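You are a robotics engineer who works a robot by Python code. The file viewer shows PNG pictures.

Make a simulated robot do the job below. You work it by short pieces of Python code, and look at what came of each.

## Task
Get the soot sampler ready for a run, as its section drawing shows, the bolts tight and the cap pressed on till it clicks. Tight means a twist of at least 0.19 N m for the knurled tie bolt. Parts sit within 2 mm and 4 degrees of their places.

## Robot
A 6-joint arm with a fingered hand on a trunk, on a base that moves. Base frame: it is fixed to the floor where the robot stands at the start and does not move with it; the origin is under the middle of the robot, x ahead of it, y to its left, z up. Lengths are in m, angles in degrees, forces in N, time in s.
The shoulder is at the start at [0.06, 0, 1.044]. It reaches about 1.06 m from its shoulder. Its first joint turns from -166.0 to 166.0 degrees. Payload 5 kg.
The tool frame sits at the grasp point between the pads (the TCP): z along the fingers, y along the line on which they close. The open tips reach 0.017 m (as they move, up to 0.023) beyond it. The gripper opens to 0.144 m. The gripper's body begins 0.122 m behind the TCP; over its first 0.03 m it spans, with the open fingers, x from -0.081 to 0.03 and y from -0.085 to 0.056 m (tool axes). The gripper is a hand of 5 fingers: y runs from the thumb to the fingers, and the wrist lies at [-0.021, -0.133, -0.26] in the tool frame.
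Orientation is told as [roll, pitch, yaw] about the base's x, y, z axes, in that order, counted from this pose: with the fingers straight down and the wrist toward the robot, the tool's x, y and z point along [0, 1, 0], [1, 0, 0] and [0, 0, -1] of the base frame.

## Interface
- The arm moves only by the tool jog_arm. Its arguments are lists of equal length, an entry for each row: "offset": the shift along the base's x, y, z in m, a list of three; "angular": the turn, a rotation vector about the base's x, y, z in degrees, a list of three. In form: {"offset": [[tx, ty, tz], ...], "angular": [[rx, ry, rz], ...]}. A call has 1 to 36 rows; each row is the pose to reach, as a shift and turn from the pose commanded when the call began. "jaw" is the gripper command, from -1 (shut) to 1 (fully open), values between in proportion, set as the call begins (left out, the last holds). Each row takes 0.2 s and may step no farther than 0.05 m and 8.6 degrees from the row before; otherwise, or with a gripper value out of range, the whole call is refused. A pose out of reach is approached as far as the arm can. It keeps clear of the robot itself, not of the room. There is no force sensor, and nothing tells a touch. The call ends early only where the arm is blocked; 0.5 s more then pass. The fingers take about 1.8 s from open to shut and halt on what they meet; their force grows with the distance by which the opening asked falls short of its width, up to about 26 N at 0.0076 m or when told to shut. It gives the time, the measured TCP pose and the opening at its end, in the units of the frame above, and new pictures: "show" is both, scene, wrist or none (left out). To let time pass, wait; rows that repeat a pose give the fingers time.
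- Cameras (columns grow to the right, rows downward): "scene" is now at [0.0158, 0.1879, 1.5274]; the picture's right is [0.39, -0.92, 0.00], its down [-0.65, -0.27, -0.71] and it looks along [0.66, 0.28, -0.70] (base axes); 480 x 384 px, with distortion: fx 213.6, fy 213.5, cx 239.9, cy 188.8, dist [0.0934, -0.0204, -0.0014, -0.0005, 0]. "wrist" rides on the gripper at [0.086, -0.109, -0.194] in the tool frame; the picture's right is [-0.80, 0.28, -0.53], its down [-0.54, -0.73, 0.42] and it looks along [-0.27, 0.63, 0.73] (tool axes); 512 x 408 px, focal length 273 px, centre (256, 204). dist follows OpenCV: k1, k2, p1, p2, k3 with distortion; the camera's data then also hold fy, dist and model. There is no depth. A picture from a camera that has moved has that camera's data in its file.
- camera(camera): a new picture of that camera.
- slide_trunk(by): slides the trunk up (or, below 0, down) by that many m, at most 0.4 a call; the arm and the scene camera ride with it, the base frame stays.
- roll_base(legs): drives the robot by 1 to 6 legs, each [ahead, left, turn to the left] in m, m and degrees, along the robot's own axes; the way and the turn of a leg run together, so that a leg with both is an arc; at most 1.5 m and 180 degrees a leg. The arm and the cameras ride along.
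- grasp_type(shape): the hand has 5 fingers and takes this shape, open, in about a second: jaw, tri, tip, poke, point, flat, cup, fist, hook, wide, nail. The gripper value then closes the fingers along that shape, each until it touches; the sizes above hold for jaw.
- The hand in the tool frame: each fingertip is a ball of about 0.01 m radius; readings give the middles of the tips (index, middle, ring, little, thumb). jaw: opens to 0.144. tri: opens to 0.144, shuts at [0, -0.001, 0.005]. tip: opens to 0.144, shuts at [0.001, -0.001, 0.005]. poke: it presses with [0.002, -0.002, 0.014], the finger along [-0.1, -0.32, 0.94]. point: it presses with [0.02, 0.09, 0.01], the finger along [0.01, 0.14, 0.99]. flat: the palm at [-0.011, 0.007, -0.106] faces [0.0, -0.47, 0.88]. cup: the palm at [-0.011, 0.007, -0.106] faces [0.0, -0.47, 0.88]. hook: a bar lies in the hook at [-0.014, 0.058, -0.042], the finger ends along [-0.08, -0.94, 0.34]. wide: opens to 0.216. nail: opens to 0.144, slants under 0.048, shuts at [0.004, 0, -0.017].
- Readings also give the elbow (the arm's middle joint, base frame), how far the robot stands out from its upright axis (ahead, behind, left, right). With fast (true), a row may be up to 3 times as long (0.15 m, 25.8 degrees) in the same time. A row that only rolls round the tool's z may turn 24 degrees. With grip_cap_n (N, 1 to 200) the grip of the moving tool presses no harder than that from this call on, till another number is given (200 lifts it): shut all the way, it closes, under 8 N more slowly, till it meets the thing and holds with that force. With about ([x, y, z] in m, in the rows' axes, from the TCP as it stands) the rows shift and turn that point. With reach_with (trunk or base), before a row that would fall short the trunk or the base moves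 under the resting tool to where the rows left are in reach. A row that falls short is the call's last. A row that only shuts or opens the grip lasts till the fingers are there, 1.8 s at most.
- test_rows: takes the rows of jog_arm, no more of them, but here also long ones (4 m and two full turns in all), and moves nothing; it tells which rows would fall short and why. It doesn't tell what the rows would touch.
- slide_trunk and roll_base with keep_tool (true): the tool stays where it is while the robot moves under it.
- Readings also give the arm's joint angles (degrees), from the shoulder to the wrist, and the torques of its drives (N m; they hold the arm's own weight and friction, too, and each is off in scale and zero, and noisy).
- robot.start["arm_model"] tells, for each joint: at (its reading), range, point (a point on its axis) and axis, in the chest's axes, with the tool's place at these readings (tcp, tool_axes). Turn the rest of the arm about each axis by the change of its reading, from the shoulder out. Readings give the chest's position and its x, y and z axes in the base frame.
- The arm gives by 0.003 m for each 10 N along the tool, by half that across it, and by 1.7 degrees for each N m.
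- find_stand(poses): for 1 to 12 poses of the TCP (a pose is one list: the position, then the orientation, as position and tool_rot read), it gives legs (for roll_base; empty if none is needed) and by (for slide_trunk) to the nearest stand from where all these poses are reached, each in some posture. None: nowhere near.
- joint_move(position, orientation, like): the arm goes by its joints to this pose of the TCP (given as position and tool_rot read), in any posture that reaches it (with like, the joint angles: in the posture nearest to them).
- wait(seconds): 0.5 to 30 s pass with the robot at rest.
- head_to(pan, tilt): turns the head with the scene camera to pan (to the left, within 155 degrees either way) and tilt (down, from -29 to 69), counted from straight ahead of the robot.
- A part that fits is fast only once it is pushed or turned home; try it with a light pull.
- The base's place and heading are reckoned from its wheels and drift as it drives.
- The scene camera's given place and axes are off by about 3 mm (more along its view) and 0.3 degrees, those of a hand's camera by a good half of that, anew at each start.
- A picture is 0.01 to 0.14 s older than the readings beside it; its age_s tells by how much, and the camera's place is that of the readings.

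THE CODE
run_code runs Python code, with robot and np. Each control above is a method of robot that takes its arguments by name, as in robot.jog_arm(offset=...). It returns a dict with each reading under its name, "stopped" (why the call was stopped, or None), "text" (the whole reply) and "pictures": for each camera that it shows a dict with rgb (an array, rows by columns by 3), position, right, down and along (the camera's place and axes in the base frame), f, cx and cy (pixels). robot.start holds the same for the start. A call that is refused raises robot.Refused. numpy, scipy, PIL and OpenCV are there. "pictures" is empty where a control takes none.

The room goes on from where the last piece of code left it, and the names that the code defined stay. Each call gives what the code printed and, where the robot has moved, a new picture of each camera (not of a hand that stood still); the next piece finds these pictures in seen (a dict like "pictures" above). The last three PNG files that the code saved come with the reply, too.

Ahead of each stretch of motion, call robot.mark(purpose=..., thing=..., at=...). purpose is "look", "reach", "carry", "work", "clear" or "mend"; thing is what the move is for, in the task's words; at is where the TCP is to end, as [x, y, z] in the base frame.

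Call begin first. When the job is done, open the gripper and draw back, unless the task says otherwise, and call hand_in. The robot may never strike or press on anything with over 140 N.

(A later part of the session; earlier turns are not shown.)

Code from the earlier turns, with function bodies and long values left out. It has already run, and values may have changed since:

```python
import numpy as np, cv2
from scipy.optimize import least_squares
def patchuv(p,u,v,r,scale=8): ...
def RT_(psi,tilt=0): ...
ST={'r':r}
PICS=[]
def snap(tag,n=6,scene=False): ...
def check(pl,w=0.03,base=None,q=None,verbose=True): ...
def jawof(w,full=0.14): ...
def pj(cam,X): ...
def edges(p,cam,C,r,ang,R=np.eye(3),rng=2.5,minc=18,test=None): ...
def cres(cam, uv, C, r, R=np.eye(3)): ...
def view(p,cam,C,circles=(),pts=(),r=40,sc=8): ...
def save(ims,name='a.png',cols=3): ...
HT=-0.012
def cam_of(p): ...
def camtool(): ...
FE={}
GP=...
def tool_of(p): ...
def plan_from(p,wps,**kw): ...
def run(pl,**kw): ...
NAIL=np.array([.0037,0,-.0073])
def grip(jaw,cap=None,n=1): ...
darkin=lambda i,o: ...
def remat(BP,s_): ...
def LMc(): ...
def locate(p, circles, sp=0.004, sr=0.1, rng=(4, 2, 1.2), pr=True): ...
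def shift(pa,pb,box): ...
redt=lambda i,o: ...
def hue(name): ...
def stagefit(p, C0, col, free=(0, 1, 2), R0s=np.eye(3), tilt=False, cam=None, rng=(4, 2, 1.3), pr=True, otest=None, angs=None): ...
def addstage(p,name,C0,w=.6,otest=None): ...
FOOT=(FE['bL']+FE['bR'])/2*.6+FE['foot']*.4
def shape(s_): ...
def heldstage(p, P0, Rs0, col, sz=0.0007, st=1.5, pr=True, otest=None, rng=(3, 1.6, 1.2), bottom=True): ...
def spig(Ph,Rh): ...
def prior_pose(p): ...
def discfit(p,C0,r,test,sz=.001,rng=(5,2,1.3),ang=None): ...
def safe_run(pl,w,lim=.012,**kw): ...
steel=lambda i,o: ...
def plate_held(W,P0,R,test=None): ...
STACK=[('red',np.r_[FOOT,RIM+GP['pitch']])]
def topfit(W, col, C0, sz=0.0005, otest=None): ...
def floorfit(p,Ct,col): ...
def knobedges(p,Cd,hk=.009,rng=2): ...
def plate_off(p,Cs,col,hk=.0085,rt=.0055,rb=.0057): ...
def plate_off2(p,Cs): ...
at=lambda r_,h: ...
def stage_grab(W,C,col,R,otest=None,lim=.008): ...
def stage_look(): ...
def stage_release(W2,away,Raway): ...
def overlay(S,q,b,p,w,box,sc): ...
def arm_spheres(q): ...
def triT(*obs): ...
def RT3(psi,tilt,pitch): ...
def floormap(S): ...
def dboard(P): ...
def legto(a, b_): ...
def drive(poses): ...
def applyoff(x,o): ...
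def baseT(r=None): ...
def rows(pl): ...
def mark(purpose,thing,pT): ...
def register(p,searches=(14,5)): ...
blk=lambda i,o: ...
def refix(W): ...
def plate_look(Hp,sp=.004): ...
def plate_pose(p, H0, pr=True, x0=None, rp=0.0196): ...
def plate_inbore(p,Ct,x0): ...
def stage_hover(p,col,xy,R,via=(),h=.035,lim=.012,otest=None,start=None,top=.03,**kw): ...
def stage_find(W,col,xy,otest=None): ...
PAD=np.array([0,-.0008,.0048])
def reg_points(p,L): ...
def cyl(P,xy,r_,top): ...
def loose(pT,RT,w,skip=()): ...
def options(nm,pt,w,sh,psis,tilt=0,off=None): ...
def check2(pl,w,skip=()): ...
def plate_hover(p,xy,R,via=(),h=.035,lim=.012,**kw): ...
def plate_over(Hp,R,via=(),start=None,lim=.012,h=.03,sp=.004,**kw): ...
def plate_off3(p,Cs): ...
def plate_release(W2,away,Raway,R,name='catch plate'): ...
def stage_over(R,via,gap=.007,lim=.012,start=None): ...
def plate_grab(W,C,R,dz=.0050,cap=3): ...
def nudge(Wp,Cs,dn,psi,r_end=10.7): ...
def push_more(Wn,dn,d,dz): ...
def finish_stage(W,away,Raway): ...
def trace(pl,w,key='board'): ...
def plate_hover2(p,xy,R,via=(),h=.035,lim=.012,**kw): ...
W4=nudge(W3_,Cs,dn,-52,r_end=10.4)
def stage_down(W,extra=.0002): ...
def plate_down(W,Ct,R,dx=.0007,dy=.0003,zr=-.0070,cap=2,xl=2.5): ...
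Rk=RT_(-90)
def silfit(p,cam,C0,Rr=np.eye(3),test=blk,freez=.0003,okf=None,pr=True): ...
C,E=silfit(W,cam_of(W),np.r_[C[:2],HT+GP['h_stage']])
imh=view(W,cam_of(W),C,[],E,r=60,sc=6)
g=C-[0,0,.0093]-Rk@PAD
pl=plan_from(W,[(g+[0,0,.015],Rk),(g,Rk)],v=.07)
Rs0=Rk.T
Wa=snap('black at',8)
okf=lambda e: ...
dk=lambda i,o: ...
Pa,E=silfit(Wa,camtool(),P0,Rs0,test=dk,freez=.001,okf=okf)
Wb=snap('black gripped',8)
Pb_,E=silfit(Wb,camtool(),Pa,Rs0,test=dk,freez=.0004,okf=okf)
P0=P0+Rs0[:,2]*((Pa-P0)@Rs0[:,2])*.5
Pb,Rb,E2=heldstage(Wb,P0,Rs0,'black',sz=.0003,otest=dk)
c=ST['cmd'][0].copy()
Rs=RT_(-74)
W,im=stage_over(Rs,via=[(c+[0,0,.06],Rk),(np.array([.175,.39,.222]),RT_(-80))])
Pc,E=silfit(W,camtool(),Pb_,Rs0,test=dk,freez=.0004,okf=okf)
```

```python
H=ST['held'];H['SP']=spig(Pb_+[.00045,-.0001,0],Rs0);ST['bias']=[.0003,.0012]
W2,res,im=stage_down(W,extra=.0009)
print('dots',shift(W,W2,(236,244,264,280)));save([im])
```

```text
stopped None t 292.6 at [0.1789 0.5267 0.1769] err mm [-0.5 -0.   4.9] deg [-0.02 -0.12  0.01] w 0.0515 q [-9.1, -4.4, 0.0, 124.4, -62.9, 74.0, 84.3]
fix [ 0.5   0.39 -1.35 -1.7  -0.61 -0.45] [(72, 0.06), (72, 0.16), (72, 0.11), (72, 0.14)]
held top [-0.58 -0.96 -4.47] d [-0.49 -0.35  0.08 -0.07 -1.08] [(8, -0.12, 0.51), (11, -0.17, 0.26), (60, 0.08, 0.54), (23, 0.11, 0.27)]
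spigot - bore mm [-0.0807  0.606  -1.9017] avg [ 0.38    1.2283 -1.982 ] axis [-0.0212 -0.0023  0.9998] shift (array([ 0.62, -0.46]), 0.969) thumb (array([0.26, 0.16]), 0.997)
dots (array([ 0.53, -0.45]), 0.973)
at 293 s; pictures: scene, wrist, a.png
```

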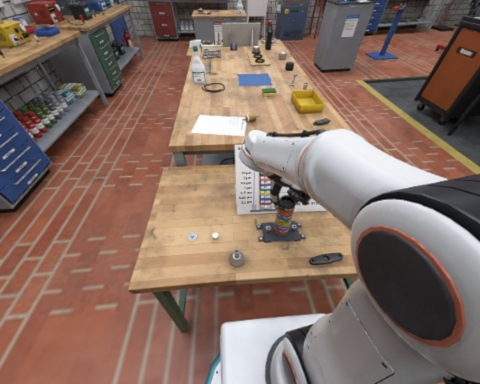

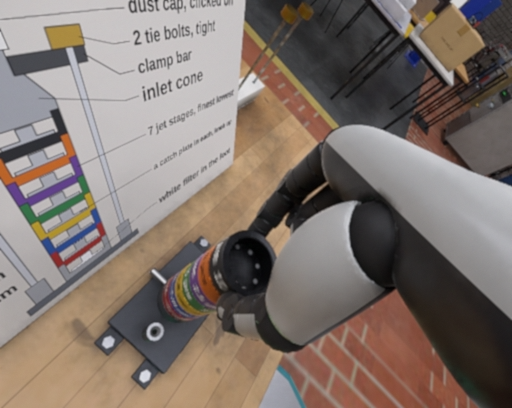

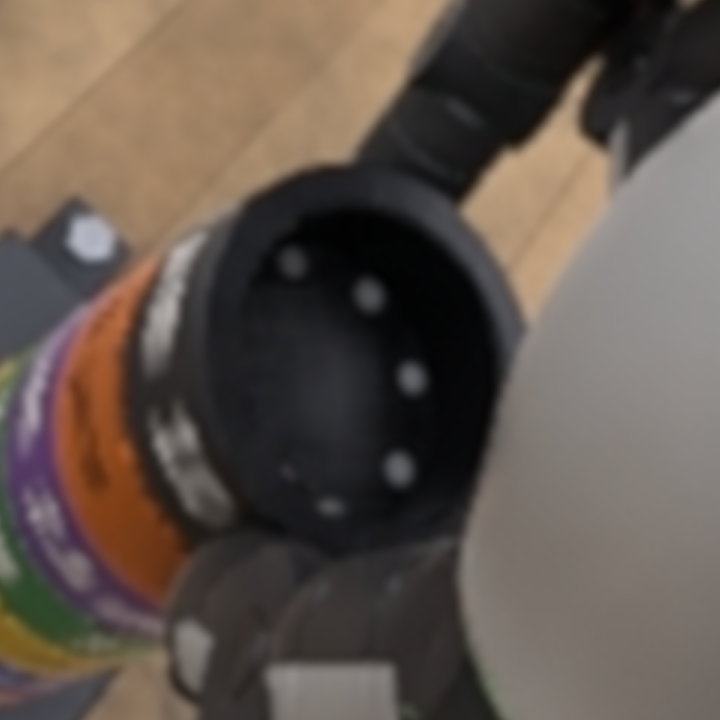

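```python
for p in PICS:
    if p['tag'].endswith(' over') and not p['tag'].startswith(('plate','nudge')) or p['tag'].endswith('seated') or p['tag'].endswith('released'):
        print(p['tag'],p['read']['joint torques'],p['read']['position'])
def torq(n=1):
    return np.array(robot.camera(camera='wrist').get('joint torques',[0]))
print(torq())
def zoom(p,u,v,r,sc,g=1.):
    im=patchuv(p,u,v,r,sc).astype(np.float32)/255;return (np.clip(im**g,0,1)*255).astype(np.uint8)
Wo=[p for p in PICS if p['tag']=='orange seated'][-1]
save([zoom(W2,215,275,30,12,.6),zoom(Wo,215,275,30,12,.6)])
```

```text
foot released [-0.18, -15.95, -0.77, -12.01, 0.76, 1.2, 0.11] [0.4939, 0.4867, 0.8098]
red seated [-0.05, -15.07, -0.46, -13.48, 0.78, 1.1, 0.1] [0.4894, 0.4891, 0.835]
red released [-0.25, -14.42, -0.55, -13.29, 0.72, 0.95, 0.13] [0.4892, 0.4886, 0.8345]
blue over [0.32, -15.65, -0.76, -14.36, 1.34, 0.7, 0.05] [0.489, 0.4851, 0.8684]
blue seated [0.18, -15.31, -0.82, -13.27, 0.97, 1.05, 0.09] [0.4913, 0.4852, 0.8582]
blue released [-0.11, -15.05, -0.65, -13.62, 1.13, 0.83, 0.05] [0.4907, 0.4844, 0.8569]
plate released [-0.19, -37.21, -0.77, -18.15, 0.34, -1.96, 0.04] [0.5094, 0.48, 0.8536]
yellow over [0.11, -39.09, -0.53, -19.36, -0.01, -2.35, 0.08] [0.5059, 0.4754, 0.8904]
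yellow seated [-1.13, -39.09, -0.69, -19.01, 0.06, -2.12, 0.1] [0.5055, 0.478, 0.879]
yellow released [-0.19, -37.7, -0.68, -18.34, -0.16, -2.16, 0.07] [0.5055, 0.4779, 0.8788]
plate released [-0.24, -16.85, -0.72, -12.62, -1.75, 0.69, 0.05] [0.4857, 0.4847, 0.8742]
green over [-0.03, -17.76, -0.7, -14.84, -2.02, 0.25, 0.05] [0.4919, 0.4893, 0.9112]
green seated [-0.78, -16.99, -0.65, -13.0, -1.59, -0.15, 0.07] [0.491, 0.4889, 0.9016]
green seated [-0.29, -16.83, -0.59, -13.15, -1.55, 0.37, 0.01] [0.4918, 0.4867, 0.8997]
green released [-0.01, -17.54, -0.68, -13.67, -1.86, 0.38, 0.02] [0.4901, 0.4876, 0.9007]
purple over [-0.48, -16.21, -0.73, -15.58, -2.12, -0.01, 0.12] [0.4906, 0.4884, 0.9342]
purple seated [-0.77, -14.77, -0.49, -13.78, -1.93, -0.07, 0.05] [0.4892, 0.4869, 0.9224]
purple released [-0.59, -15.02, -0.58, -15.01, -1.96, 0.0, 0.1] [0.4906, 0.4875, 0.9204]
orange over [-0.53, -15.2, -0.62, -16.38, -2.14, -0.19, 0.06] [0.4948, 0.4866, 0.9558]
orange seated [-0.58, -14.54, -0.71, -14.79, -1.65, -0.11, -0.03] [0.4932, 0.4873, 0.9429]
orange released [-0.05, -15.24, -0.57, -15.14, -1.94, -0.15, 0.02] [0.4936, 0.4878, 0.943]
black over [-0.55, -15.81, -0.76, -16.49, -2.26, -0.23, 0.06] [0.4892, 0.4873, 0.9763]
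black seated [-1.11, -11.54, -0.68, -12.56, -1.26, -0.5, 0.06] [0.4908, 0.4873, 0.9679]
[0]
at 293 s; pictures: a.png
```

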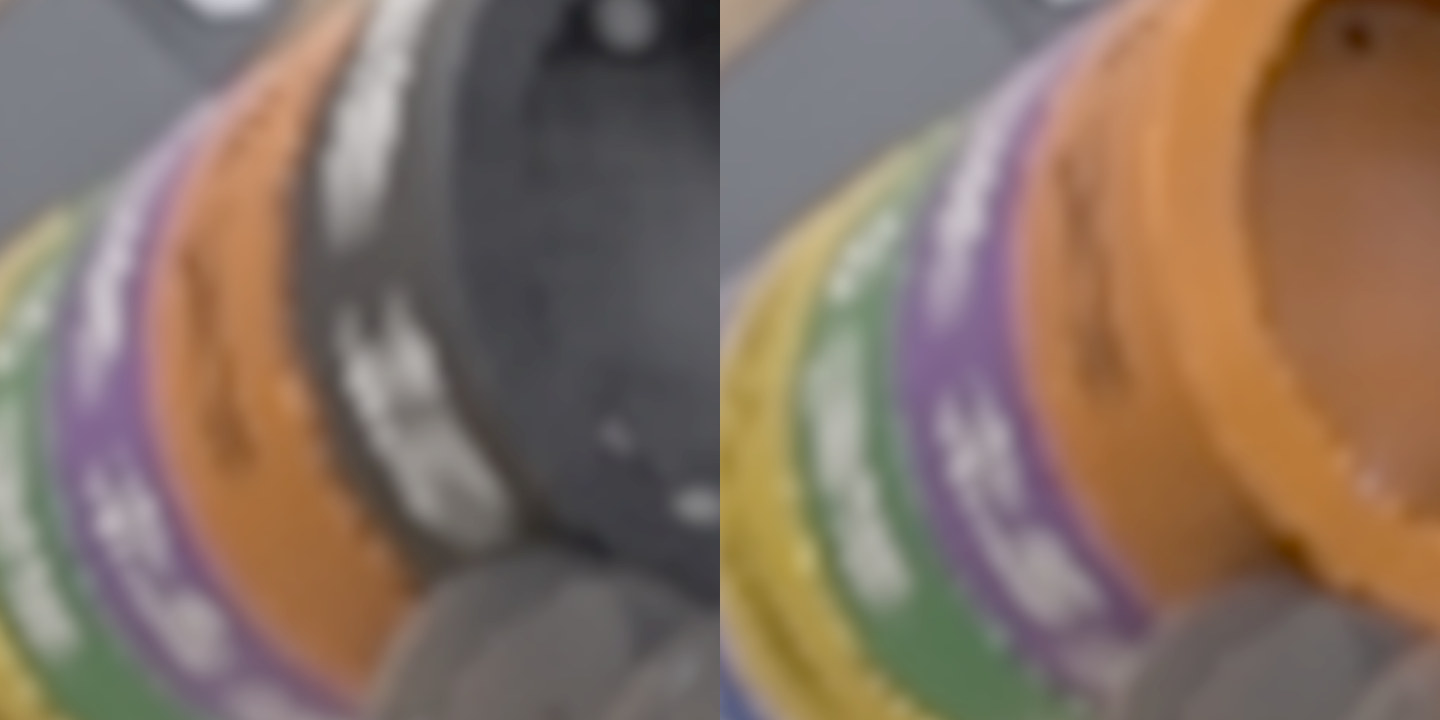

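```python
x,Rt=ST['cmd'];mm=lambda *a:np.array(a)*1e-3
mark('mend','black jet stage',x+mm(-.3,-.9,.2))
run(((x,Rt),[(x+mm(0,0,3.2),Rt),(x+mm(-.25,-.8,3.4),Rt),(x+mm(-.3,-.9,2.2),Rt),(x+mm(-.3,-.9,1.0),Rt),(x+mm(-.3,-.9,0.2),Rt)]))
W2b=snap('black seated',10);locate(W2b,LMc());xx,Rt=tool_of(W2b);print('spigot',(xx+Rt@H['SP']-STACK[-1][1])*1e3,ST['r']['joint torques'],'dots',shift(W,W2b,(236,244,264,280)))
save([zoom(W2b,225,270,45,8,.6),zoom(W2,225,270,45,8,.6)])
```

```text
stopped None t 293.9 at [0.1783 0.5263 0.1751] err mm [-0.8  0.5  3. ] deg [ 0.1  -0.02  0.03] w 0.0517 q [-9.0, -4.3, 0.0, 124.5, -62.8, 73.8, 84.3]
fix [ 0.75  0.22 -1.48 -1.67 -0.96 -0.23] [(72, 0.08), (72, 0.16), (72, 0.07), (72, 0.14)]
spigot [ 0.0987  0.7135 -3.8912] [0.46, -13.74, -0.48, -13.39, -1.72, -0.23, 0.0] dots (array([ 1.01, -0.18]), 0.971)
at 294 s; pictures: scene, wrist, a.png
```

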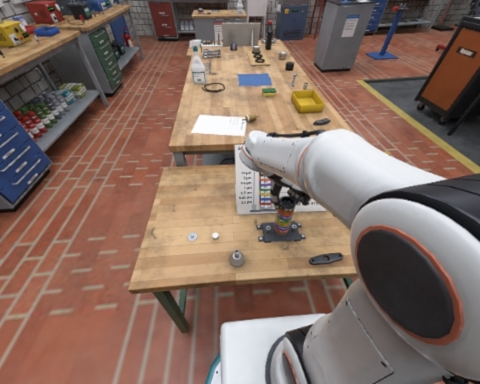

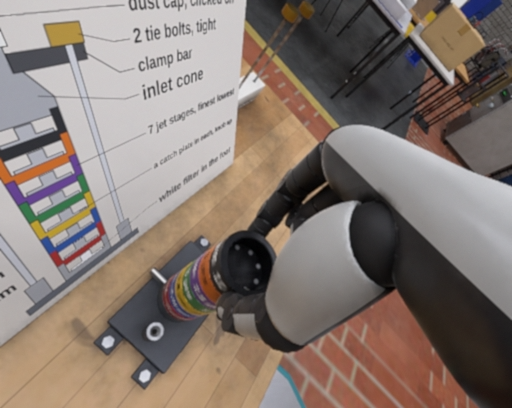

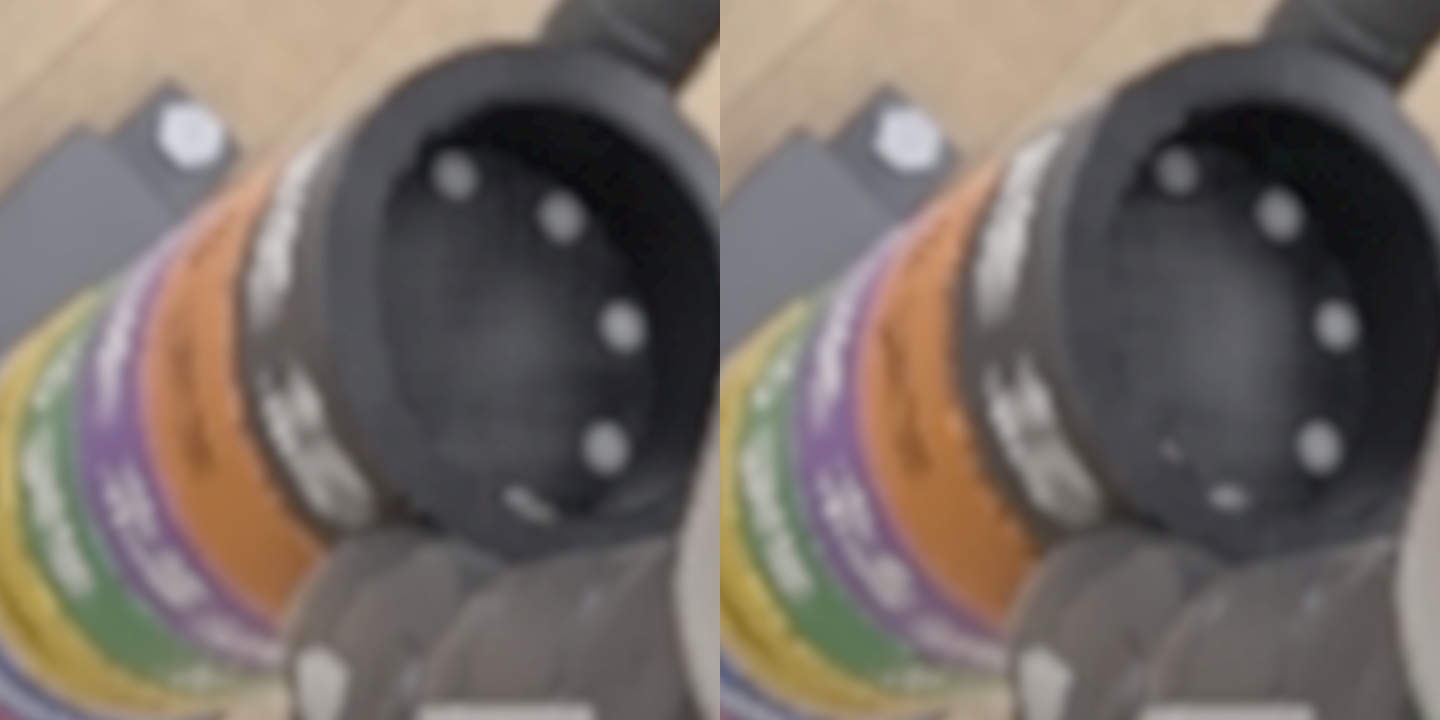

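```python
x,Rt=tool_of(W2b);away=np.array([-.006,.025,.06]);mark('clear','black jet stage',x+away);grip(jawof(.072))
Wg=snap('black released',8);print('dots',shift(W2b,Wg,(236,244,264,280)))
pl=plan_from(W2b,[(x+[0,0,.035],None),(x+away,RT_(-68))],v=.12);safe_run(pl,.075)
Wh=snap('black after',10);locate(Wh,LMc());C0=STACK[-1][1]+[0,0,GP['pitch']]
Cf,E=silfit(Wh,cam_of(Wh),C0,test=dk,freez=.0002);print((Cf[:2]-FOOT)*1e3)
C,Rr,E2=stagefit(Wh,C0,'black',tilt=True,otest=dk);print('free fit rel',(C-C0)*1e3)
save([zoom(Wg,225,270,45,7,.6),view(Wh,cam_of(Wh),C0-[0,0,.015],[(STACK[-1][1],GP['ro']),(C0,GP['ro'])],E,r=45,sc=7),zoom(Wh,*pj(cam_of(Wh),C0-[0,0,.015])[0],45,7,.6)])
```

```text
grip None 296.3 0.0733 [0.0, 0.047, 0.0055] [-0.0118, -0.0052, -0.067] [-0.0001, -0.0495, 0.0037]
dots (array([ 1.2 , -0.55]), 0.946)
rows 5 ikerr 0.00 maxdq 3 q_end [-12. -10.   0. 122. -63.  80.  74.] elbow max 124 q6 min 75 q7 74..83 {}
stopped None t 297.7 at [0.1744 0.5503 0.2307] err mm [ 1.2 -0.9 -3.1] deg [-0.28  0.09 -0.02] w 0.0733 q [-12.4, -9.9, 0.0, 121.6, -63.1, 80.3, 73.9]
fix [-0.95 -0.07 -0.26 -1.74 -0.04 -0.33] [(72, 0.13), (11, 0.39), (72, 0.11), (56, 0.17), (72, 0.11)]
sil [-0.3  -0.45 -0.   -0.31] [(30, -0.01, 0.09), (26, -0.02, 0.18)]
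[-0.7966 -1.649 ]
black C [178.96 526.15 176.48] tilt [0.76 0.21] [(34, -0.08, 0.06), (29, -0.18, 0.28), (111, 0.36, 0.48)]
free fit rel [-0.3361 -0.8632 -0.7716]
at 298 s; pictures: scene, wrist, a.png
```

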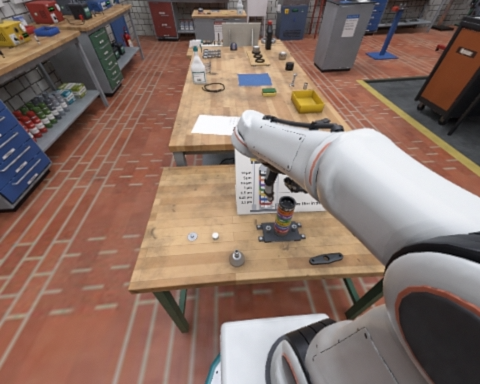

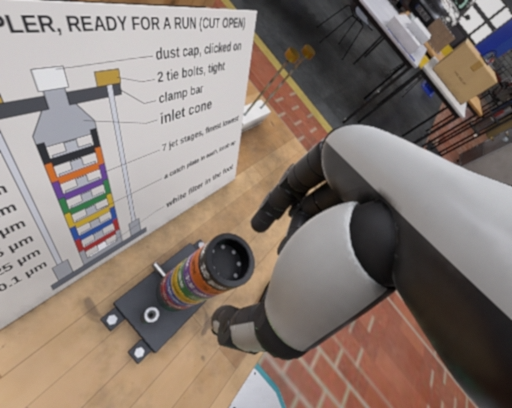

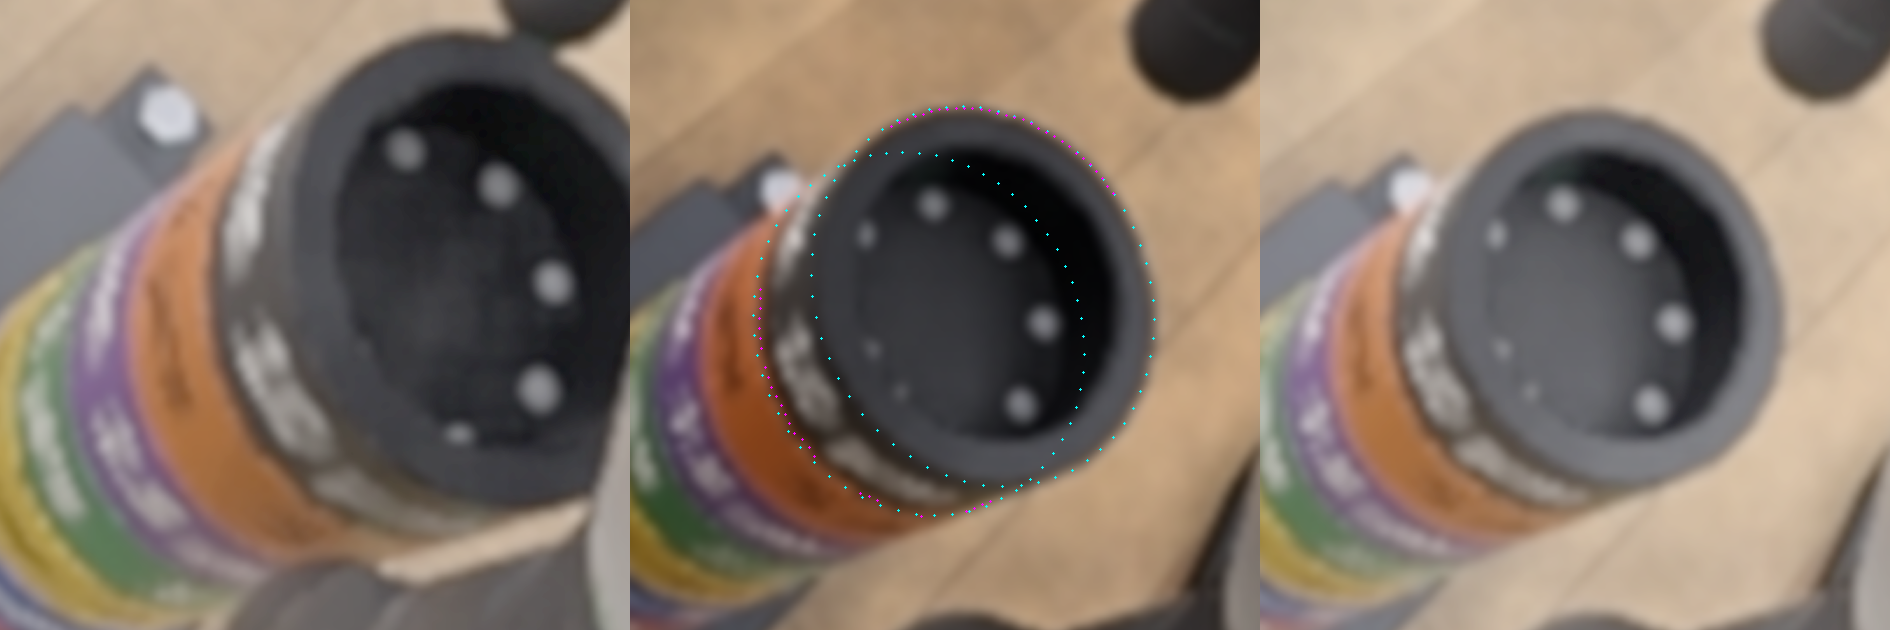

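```python
STACK.append(('black',np.r_[FOOT+np.array([-.00072,-.00135]),C0[2]+.0005]))
Rp=RT_(-60);xy=np.array([.1845,.884])
g=np.r_[xy,HT+.0078]-Rp@NAIL
mark('reach','catch plate',g)
via=[(np.array([.18,.68,.225]),RT_(-64)),(g+[0,0,.085],Rp)]
s0=ST['shape'];ST['shape']='nail'
pl=plan_from(Wh,via+[(g+[0,0,.035],Rp)],v=.2,blend=.04);d=check2(pl,.03);d2=check2((pl[0],pl[1][:5]),.14);e,wo,q=check(pl,.03)
ST['shape']=s0
assert e<.05 and min(wo.values())>.015 and min(d,d2)>.015
shape('nail')
W,C,im0=plate_hover2(Wh,xy,Rp,via=via)
print((C[:2]-xy)*1e3);save([im0])
```

```text
loose {}
loose {'stack': 0.035}
rows 14 ikerr 0.00 maxdq 5 q_end [-48.  30.   0. 103. -61.  78. 109.] elbow max 122 q6 min 78 q7 75..109 {}
shape nail None 298.6 [[0.0005, 0.0811, 0.004], [-0.0118, -0.0052, -0.067], [-0.0345, -0.0091, -0.0793], [-0.0522, -0.0114, -0.0879], [0.0002, -0.0828, 0.0028]]
loose {}
rows 14 ikerr 0.00 maxdq 5 q_end [-48.  30.   0. 103. -61.  78. 109.] elbow max 122 q6 min 78 q7 75..109 {}
stopped None t 302.2 at [0.1815 0.8828 0.0276] err mm [0.2 0.6 1.5] deg [ 0.33  0.14 -0.18] w 0.0229 q [-47.7, 30.0, 0.0, 102.9, -60.2, 78.0, 108.6]
disc [184.95 884.3   -6.81] dz 0.09 55 med 0.02 mad 0.19
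[0.4519 0.2986]
at 302 s; pictures: scene, wrist, a.png
```

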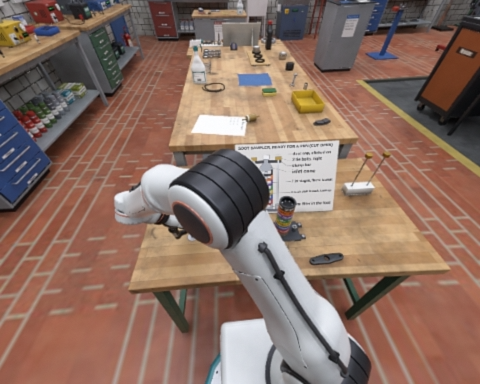

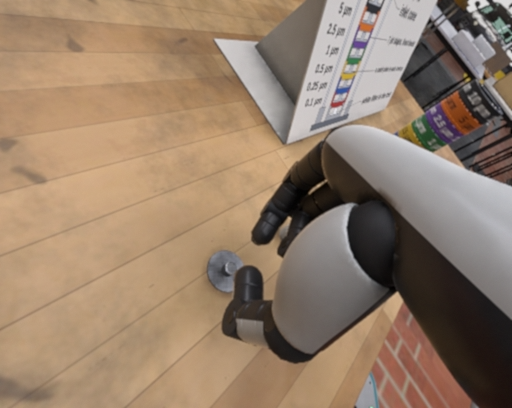

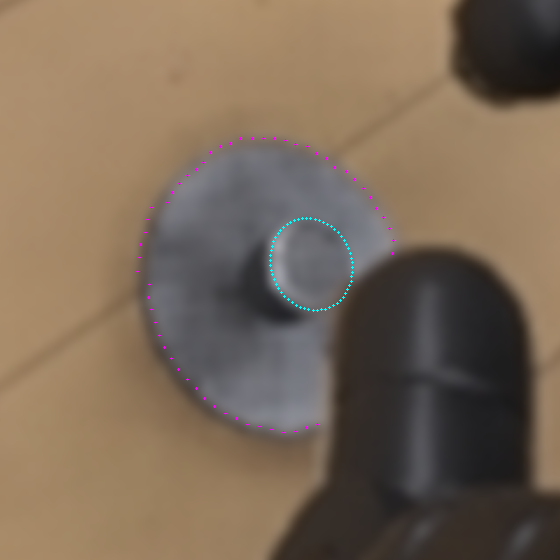

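```python
Wside=W;KN=np.array([.0038,-.0009,-.0073])
Wa,Pa=plate_grab(W,C,Rp,cap=4)
Hp=np.array([Pa[0]+.0001,-.0022,Pa[2]]);c=ST['cmd'][0].copy();Rs=RT_(-72)
def topfit_black(W,C0,sz=.0005):
    cam=cam_of(W);C=C0.copy()
    for k in range(3):
        a0=np.arctan2(*(cam[0]-C)[[1,0]]);A=lambda a,b:a0+np.radians(np.arange(a,b,3.));rg=(2.5,1.5,1.2)[k]
        E=[(edges(W,cam,C,GP['ro'],A(80,281),rng=rg,minc=14,test=lambda i,o:i.mean()<80 and o.mean()>i.mean()+30 and o[0]>o[2]+25),GP['ro']-.0003,1),
           (edges(W,cam,C-[0,0,GP['pitch']],GP['ro'],A(-80,81),rng=rg,minc=14,test=lambda i,o:o[0]-o[2]>i[0]-i[2]+30),GP['ro']-.0003,1)]
        f=lambda y:np.concatenate([cres(cam,e,y*1e-3-[0,0,h],r_)*w for (e,r_,w),h in zip(E,(0,GP['pitch'])) if len(e)]+[[(y[2]-C0[2]*1e3)/(sz*1e3)*.7],(y[:2]-C0[:2]*1e3)/3])
        C=least_squares(f,C*1e3,loss='cauchy',f_scale=.3).x*1e-3
    print('top black rel mm',((C-C0)*1e3).round(2),[len(e[0]) for e in E]);return C,[e[0] for e in E]
topfit0=topfit
def topfit(W,col,C0,sz=.0005,otest=None): return topfit_black(W,C0,sz) if col=='black' else topfit0(W,col,C0,sz,otest)
W,Ct,im=plate_over(Hp,Rs,via=[(c+[0,0,.045],Rp),(np.array([.18,.70,.225]),Rs)])
x0=plate_pose(W,Hp)[3];save([im])
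```

```text
loose {'cap': 0.031}
rows 4 ikerr 0.00 maxdq 1 q_end [-48.  34.   0. 103. -61.  74. 113.] elbow max 103 q6 min 74 q7 110..113 {}
stopped None t 303.4 at [ 0.1816  0.8828 -0.0087] err mm [-0.5  1.2  0.4] deg [ 0.29  0.16 -0.14] w 0.0229 q [-47.6, 33.8, 0.0, 103.0, -60.1, 74.2, 112.5]
disc [184.16 885.22  -6.23] dz 0.21 43 med 0.10 mad 0.17
disc in tool [ 3.3994 -0.8721 -2.5136] planned [ 3.8 -0.9 -2.3]
grip None 304.9 0.0041 [0.0041, 0.0099, -0.0159] [-0.0123, -0.0047, -0.0729] [0.0035, -0.0158, -0.0181]
loose {'stack': 0.025}
rows 16 ikerr 0.00 maxdq 5 q_end [ -8.  -7.   0. 123. -63.  76.  78.] elbow max 123 q6 min 76 q7 75..111 {}
stopped None t 308.6 at [0.1758 0.524  0.2057] err mm [-0.6  0.3  0.4] deg [0.11 0.25 0.28] w 0.0022 q [-8.4, -7.6, 0.0, 123.0, -62.3, 76.5, 77.5]
fix [ 0.01  0.18 -0.52 -1.33 -0.61 -0.81] [(72, 0.11), (72, 0.14), (72, 0.09), (72, 0.12)]
top black rel mm [-0.15  0.49  0.07] [20, 40]
plate over centre [ 4.74 -3.74 -2.21] d [ 1.8 -0.5  0.4 11.1 -6.4] [(31, 0.32), (19, 0.3)]
plate over centre [ 4.74 -3.74 -2.21] d [ 1.8 -0.5  0.4 11.1 -6.4] [(31, 0.32), (19, 0.3)]
at 309 s; pictures: scene, wrist, a.png
```

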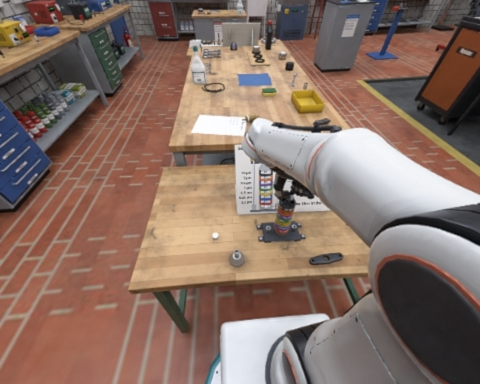

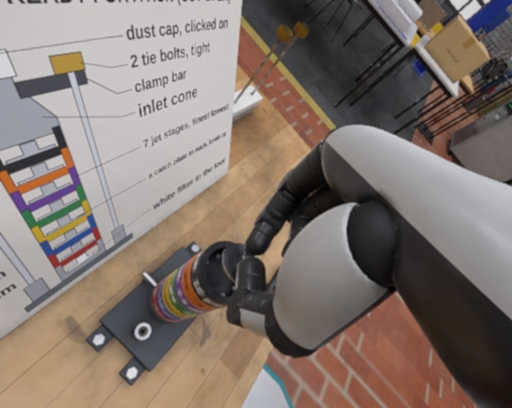

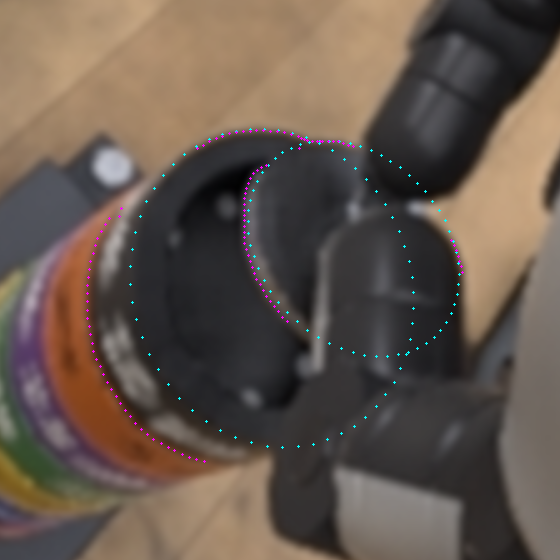

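```python
refix(W)
W2,err,im=plate_down(W,Ct,Rs,dx=.0007,dy=-.0014,zr=-.0062,cap=2)
Cs,E=topfit(W2,'black',Ct,sz=.0003)
Cw,im2=plate_inbore(W2,Ct,x0);print(Rs.T@(Cw-Cs)*1e3);save([im,im2,zoom(W2,*pj(cam_of(W2),Ct)[0],40,8,.55)])
```

```text
plate over centre [ 4.74 -3.74 -2.21] d [ 1.8 -0.5  0.4 11.1 -6.4] [(31, 0.32), (19, 0.3)]
rows 5 ikerr 0.00 maxdq 5 q_end [-10.  -9.   0. 132. -66.  66.  94.] elbow max 132 q6 min 66 q7 82..94 {}
stopped None t 310.1 at [0.177  0.5241 0.1721] err mm [0.9 0.2 1. ] deg [-0.07 -0.15 -0.07] w 0.0027 q [-9.7, -9.4, 0.0, 131.7, -66.3, 66.3, 94.2]
fix [-1.09 -1.65 -2.92  0.34 -0.5   0.37] [(72, 0.04), (72, 0.13), (33, 0.69), (72, 0.18), (19, 0.3)]
plate rel bore (tool axes) mm [ 0.2  -0.15  1.92] 0.0027
top black rel mm [ 0.31 -1.2  -2.09] [53, 31]
d [ 1.9  0.7  0.3  9.7 -7.1] 26 centre rel bore (level tool axes) mm [0.2  1.23 5.97] normal [ 0.009  0.124 -0.992]
[ 0.2755 -0.0153  3.8812]
at 310 s; pictures: scene, wrist, a.png
```

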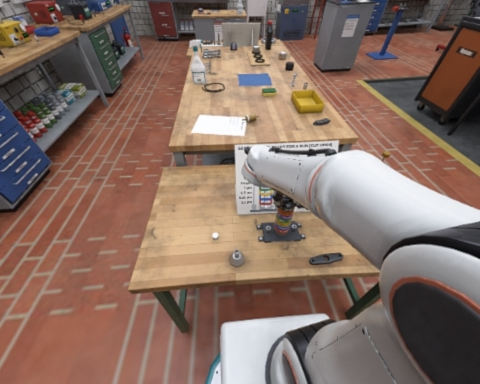

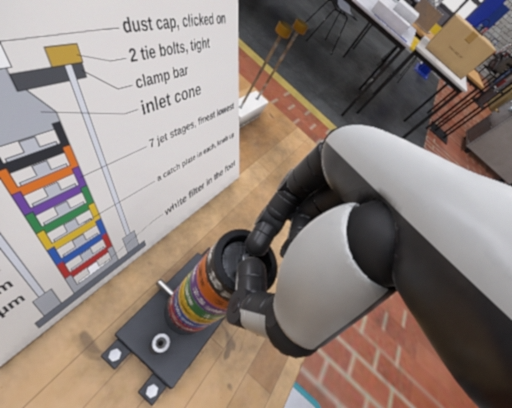

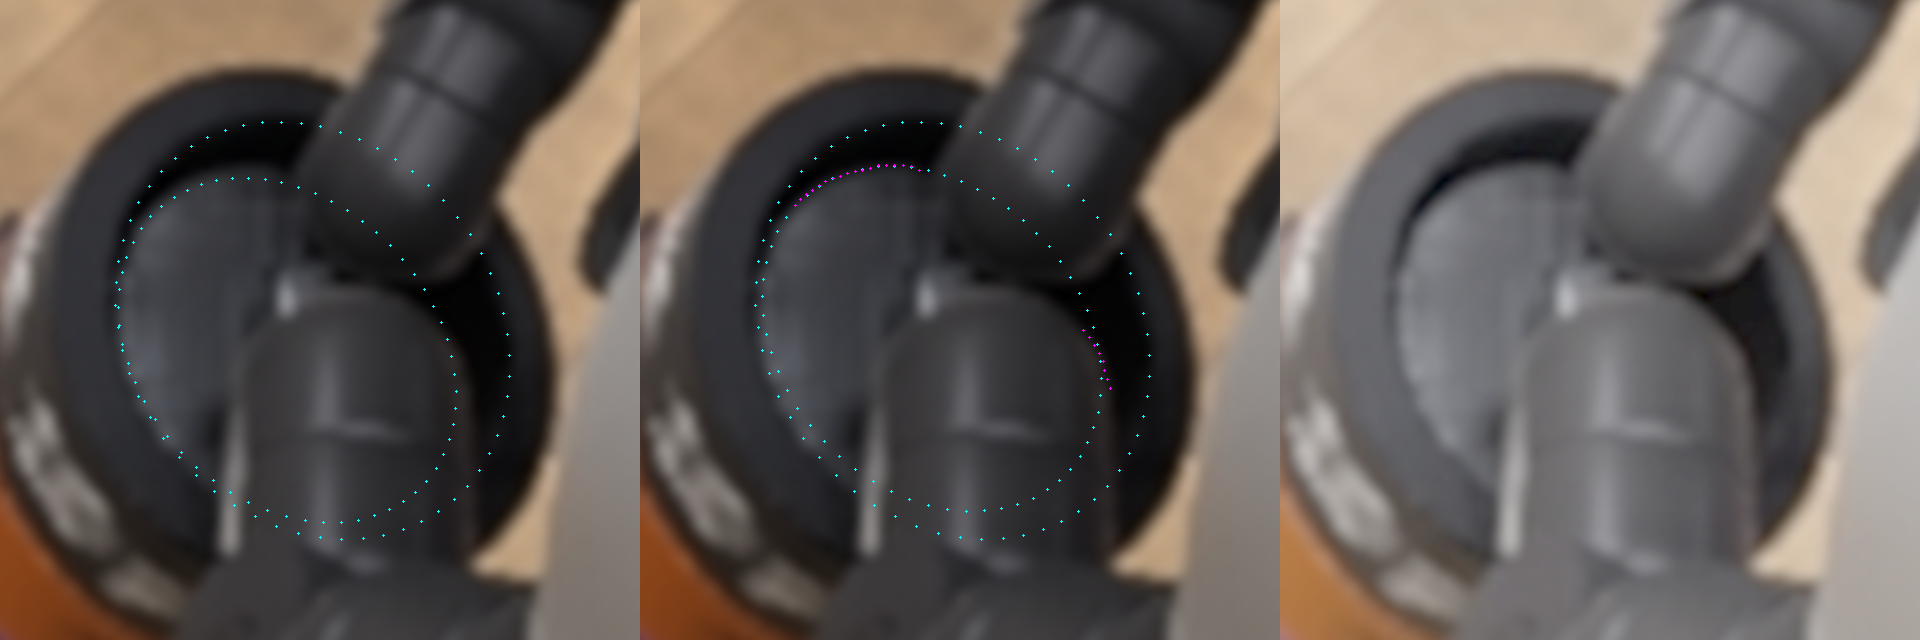

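```python
x,Rt=ST['cmd'];d=Rs@np.array([.0003,-.0013,0])
run(((x,Rt),[(x+d*.6,Rt),(x+d,Rt)]))
W2b=snap('plate down',10);LM3=[l for l in LMc()];locate(W2b,LMc(),sp=.0015);Cs,E=topfit(W2b,'black',Ct,sz=.001);Cw,im2=plate_inbore(W2b,Ct,x0);rel=Rs.T@(Cw-Cs)*1e3;print(rel)
assert abs(rel[0]-.5)<1.1 and abs(rel[1]+1.1)<1.0
W3_,im=plate_release(W2b,np.array([-.004,.025,.068]),RT_(-75),Rs);save([im2,im])
```

```text
stopped None t 310.9 at [0.1754 0.5256 0.1722] err mm [-0.6  0.4  1.2] deg [-0.09  0.   -0.07] w 0.0024 q [-10.1, -9.3, 0.0, 131.7, -66.3, 66.5, 94.3]
fix [ 1.1  -0.47 -1.87 -1.41 -0.62 -2.06] [(72, 0.07), (24, 1.07), (72, 0.17), (24, 0.49), (72, 0.16), (18, 0.1)]
top black rel mm [ 0.57 -0.82 -0.37] [45, 34]
d [ 1.8  0.9  0.3  9.9 -7.4] 25 centre rel bore (level tool axes) mm [ 1.17 -0.79  4.59] normal [ 0.017  0.126 -0.992]
[ 0.879  -1.7471  4.2219]
grip None 312.3 0.0117 [0.0035, 0.0152, -0.0151] [-0.0115, -0.0061, -0.0743] [0.0047, -0.0201, -0.0186]
rows 5 ikerr 0.00 maxdq 7 q_end [-13.  -8.   0. 119. -64.  86.  77.] elbow max 131 q6 min 68 q7 77..92 {}
stopped None t 313.7 at [0.1731 0.5505 0.241 ] err mm [0.7 0.6 2.4] deg [ 0.08 -0.08  0.04] w 0.0134 q [-12.7, -8.1, 0.0, 118.6, -64.2, 86.6, 76.4]
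fix [-1.24 -0.45 -2.03 -1.35 -0.28  0.1 ] [(72, 0.1), (72, 0.13), (72, 0.08), (72, 0.11)]
top black rel mm [-0.36  0.71  0.  ] [37, 38]
plate off mm [0.15 0.55] |0.57| r 19.74 [(47, 0.01, 0.09), (36, 0.03, 0.05)]
tool axes [ 0.31 -0.48  0.  ] vs foot [-0.93 -0.09]
at 314 s; pictures: scene, wrist, a.png
```

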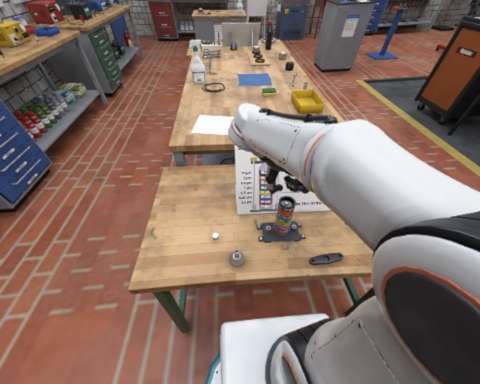

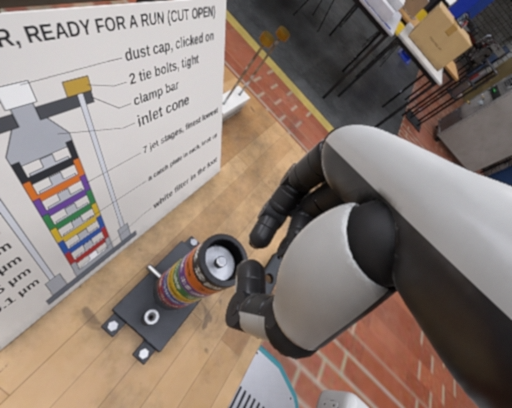

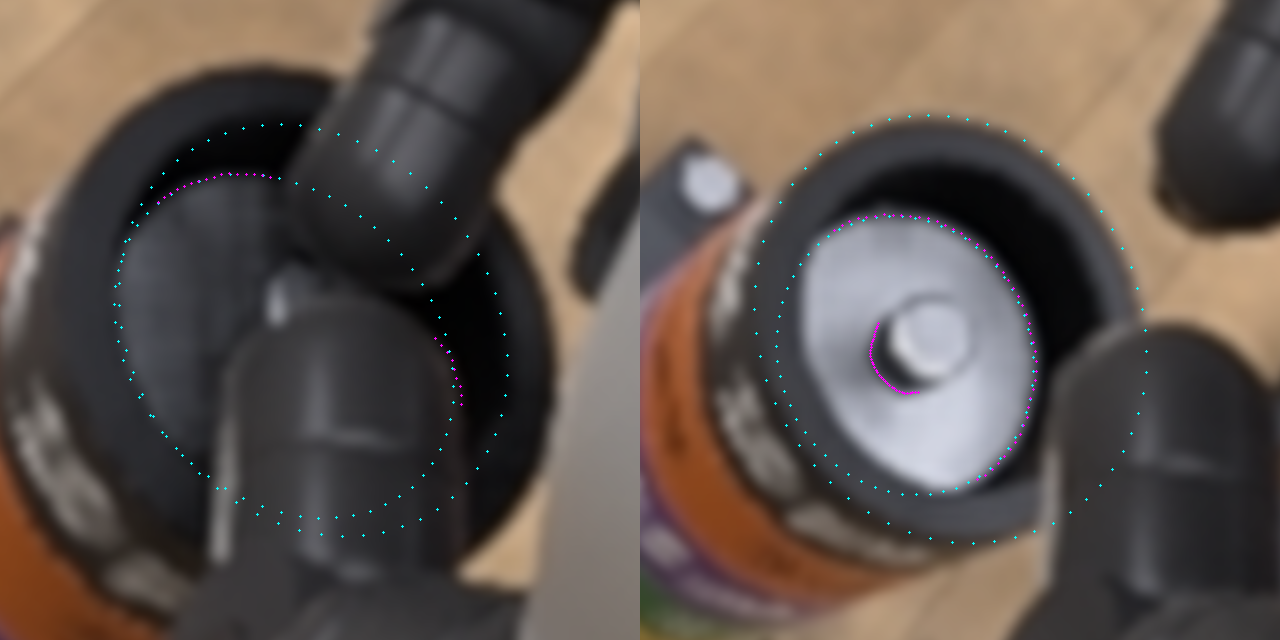

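```python
options('cone',np.r_[FE['cone'],HT+.05],.035,'tip',[-40,-55,-70,-85,-100,-120])
options('cap',np.r_[FE['cap'],HT+.011],.04,'tip',[-30,-45,-60,-75,-90])
L=[]
for p in PICS:
    try: c=cam_of(p)
    except Exception: continue
    X=np.r_[FE['cone'],HT+.03];Y=(X-c[0])@c[1]
    if Y[2]<.05: continue
    u,v=pj(c,X)[0]
    if 25<u<487 and 25<v<383 and (u<215 or v>360 or v<110 or (u<300 and v<150)): L.append((np.linalg.norm(Y),p,u,v))
L.sort(key=lambda t:t[0]);print([(p['tag'],round(d,2),int(u),int(v)) for d,p,u,v in L[:9]])
save([patchuv(p,u,v,40,6) for d,p,u,v in L[:6]])
save([patchuv(W3_,60,110,60,8),patchuv(W4,150,45,60,8)],'b.png')
```

```text
cone -40: e147/55/110 foot 80 | -55: e141/64/115 foot 79 | -70: e135/73/119 foot 80 | -85: e129/80/123 foot 84 | -100: e124/87/127 foot 89 | -120: e118/93/134 cap 85
cap -30: e129/46/110 cone 57 | -45: e123/57/112 cone 48 | -60: e117/67/114 cone 43 | -75: e110/77/117 cone 34 | -90: e104/86/120 cone 32
[('foot released', np.float64(0.3), 123, 59), ('foot down2', np.float64(0.31), 122, 61), ('foot down', np.float64(0.31), 121, 61), ('foot low', np.float64(0.31), 122, 63), ('red seated', np.float64(0.31), 157, 54), ('red released', np.float64(0.31), 159, 54), ('red at mouth', np.float64(0.32), 155, 59), ('red over foot', np.float64(0.32), 137, 65), ('plate down', np.float64(0.32), 126, 78)]
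at 314 s; pictures: a.png, b.png
```

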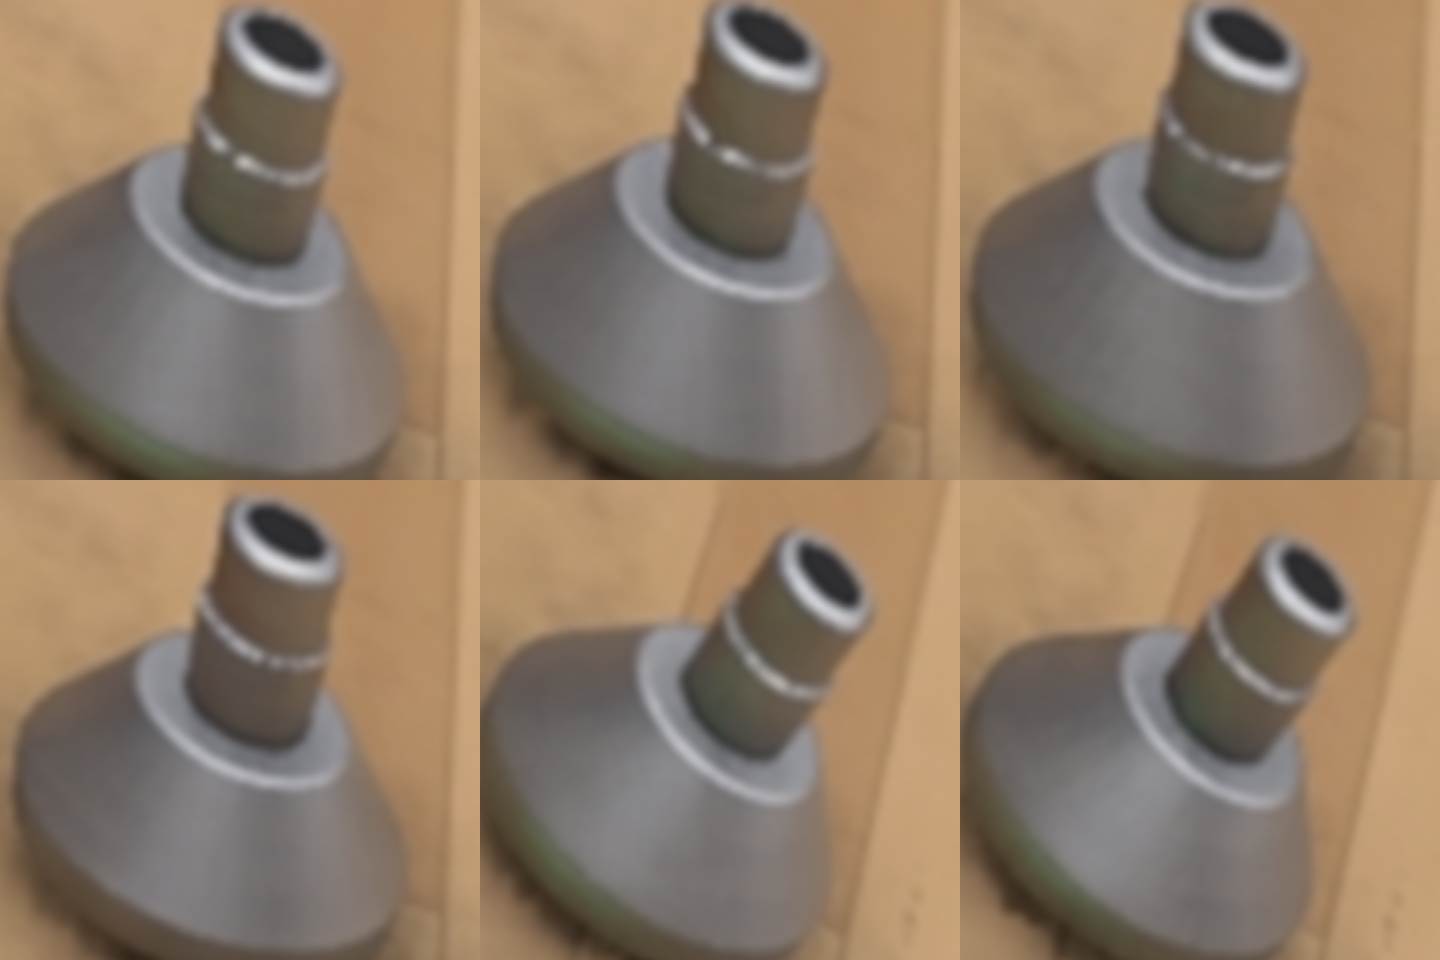

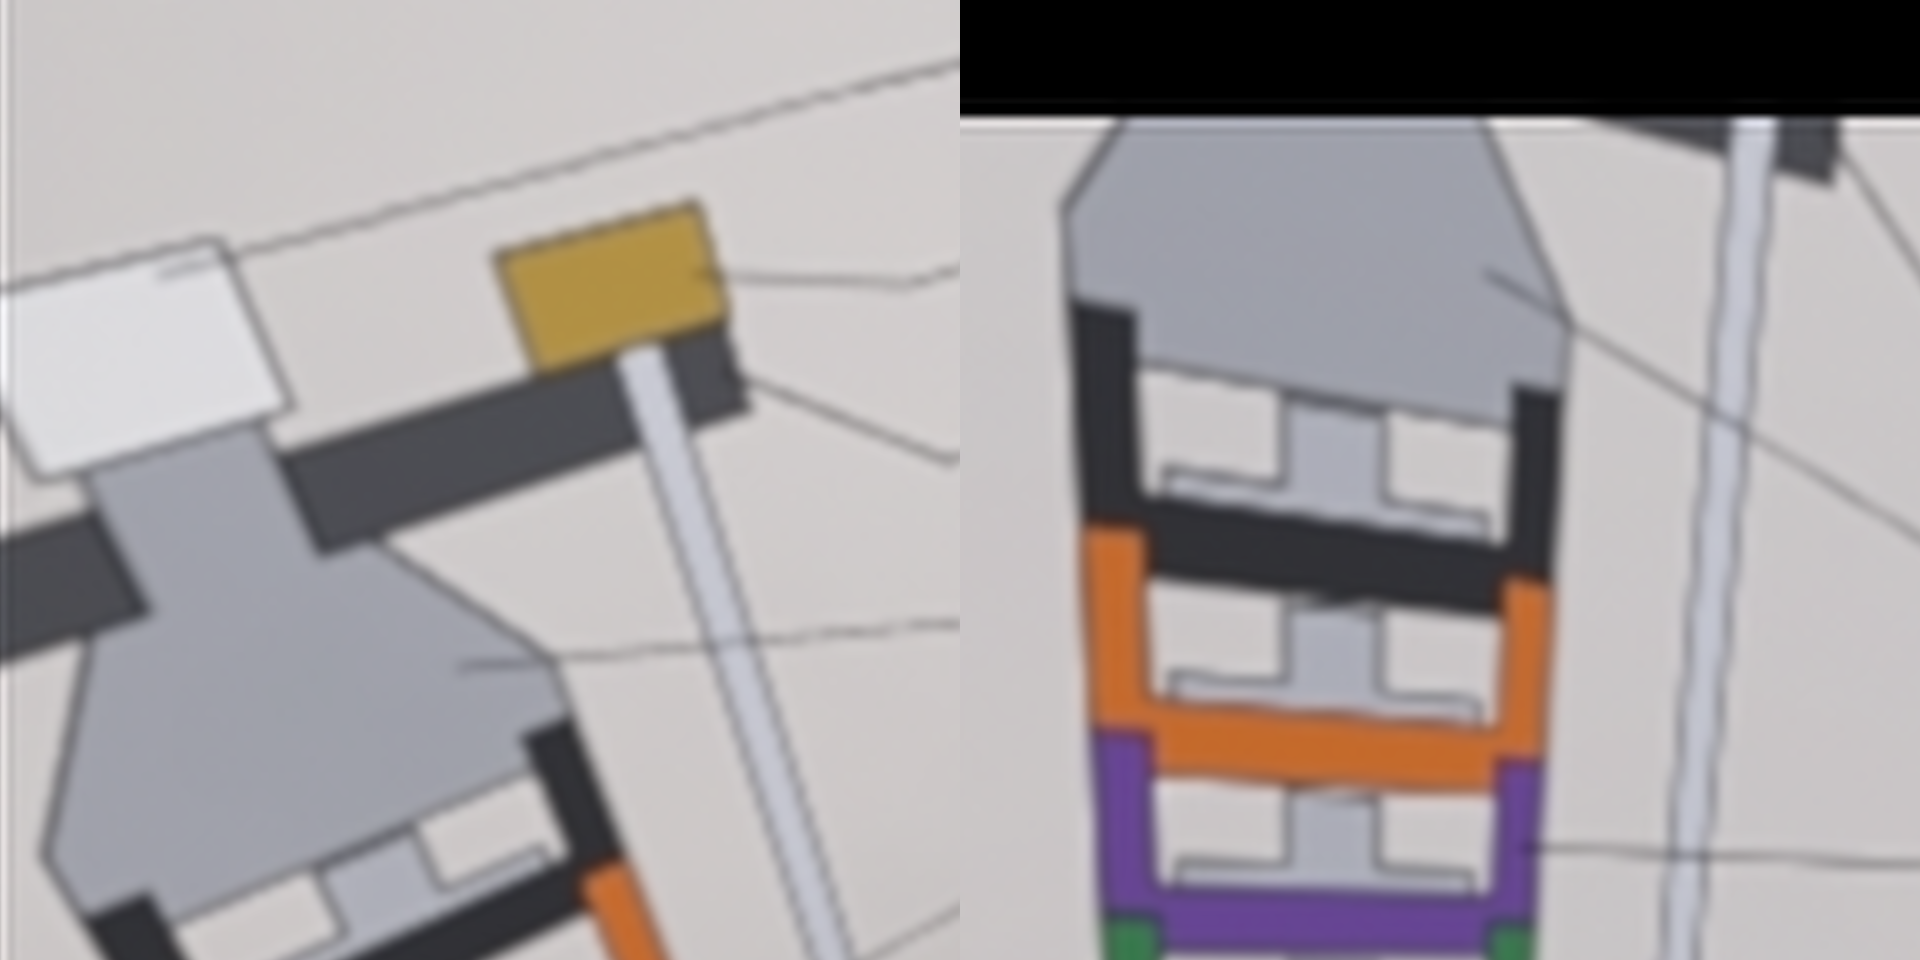

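```python
Rk=RT_(-78);gc=np.r_[FE['cone'],HT+.053]-Rk@PAD
via=[(np.array([.12,.67,.235]),Rk),(gc+[0,0,.075],Rk)]
s0=ST['shape'];ST['shape']='tip'
pl=plan_from(W3_,via+[(gc+[0,0,.03],Rk)],v=.2,blend=.05);d=check2(pl,.04);d2=check2((pl[0],pl[1][:4]),.14);e,wo,q=check(pl,.04)
ST['shape']=s0
assert e<.05 and min(wo.values())>.015 and min(d,d2)>.008
mark('reach','inlet cone',gc);shape('tip');run(pl,jaw=jawof(.04))
W=snap('cone hover',10);prior_pose(W);Wch=W
c0=np.r_[FE['cone'],HT]
save([view(W,cam_of(W),c0+[0,0,.03],[(c0+[0,0,.061],.009),(c0+[0,0,.034],.0155),(c0+[0,0,.013],.0289)],r=50,sc=9)])
```

```text
loose {'cone': 0.017}
loose {}
rows 11 ikerr 0.00 maxdq 6 q_end [-41.   4.   0. 131. -57.  82. 116.] elbow max 131 q6 min 82 q7 78..116 {}
shape tip None 314.6 [[0.0003, 0.0789, 0.0049], [-0.0131, -0.0063, -0.0677], [-0.0352, -0.0098, -0.0777], [-0.051, -0.012, -0.0876], [0.0007, -0.0822, 0.0025]]
stopped None t 317.3 at [0.0734 0.7125 0.0777] err mm [ 0.9  0.3 -0.7] deg [ 0.26 -0.12  0.07] w 0.0412 q [-41.2, 4.0, 0.0, 131.0, -57.1, 81.8, 115.8]
at 317 s; pictures: scene, wrist, a.png
```

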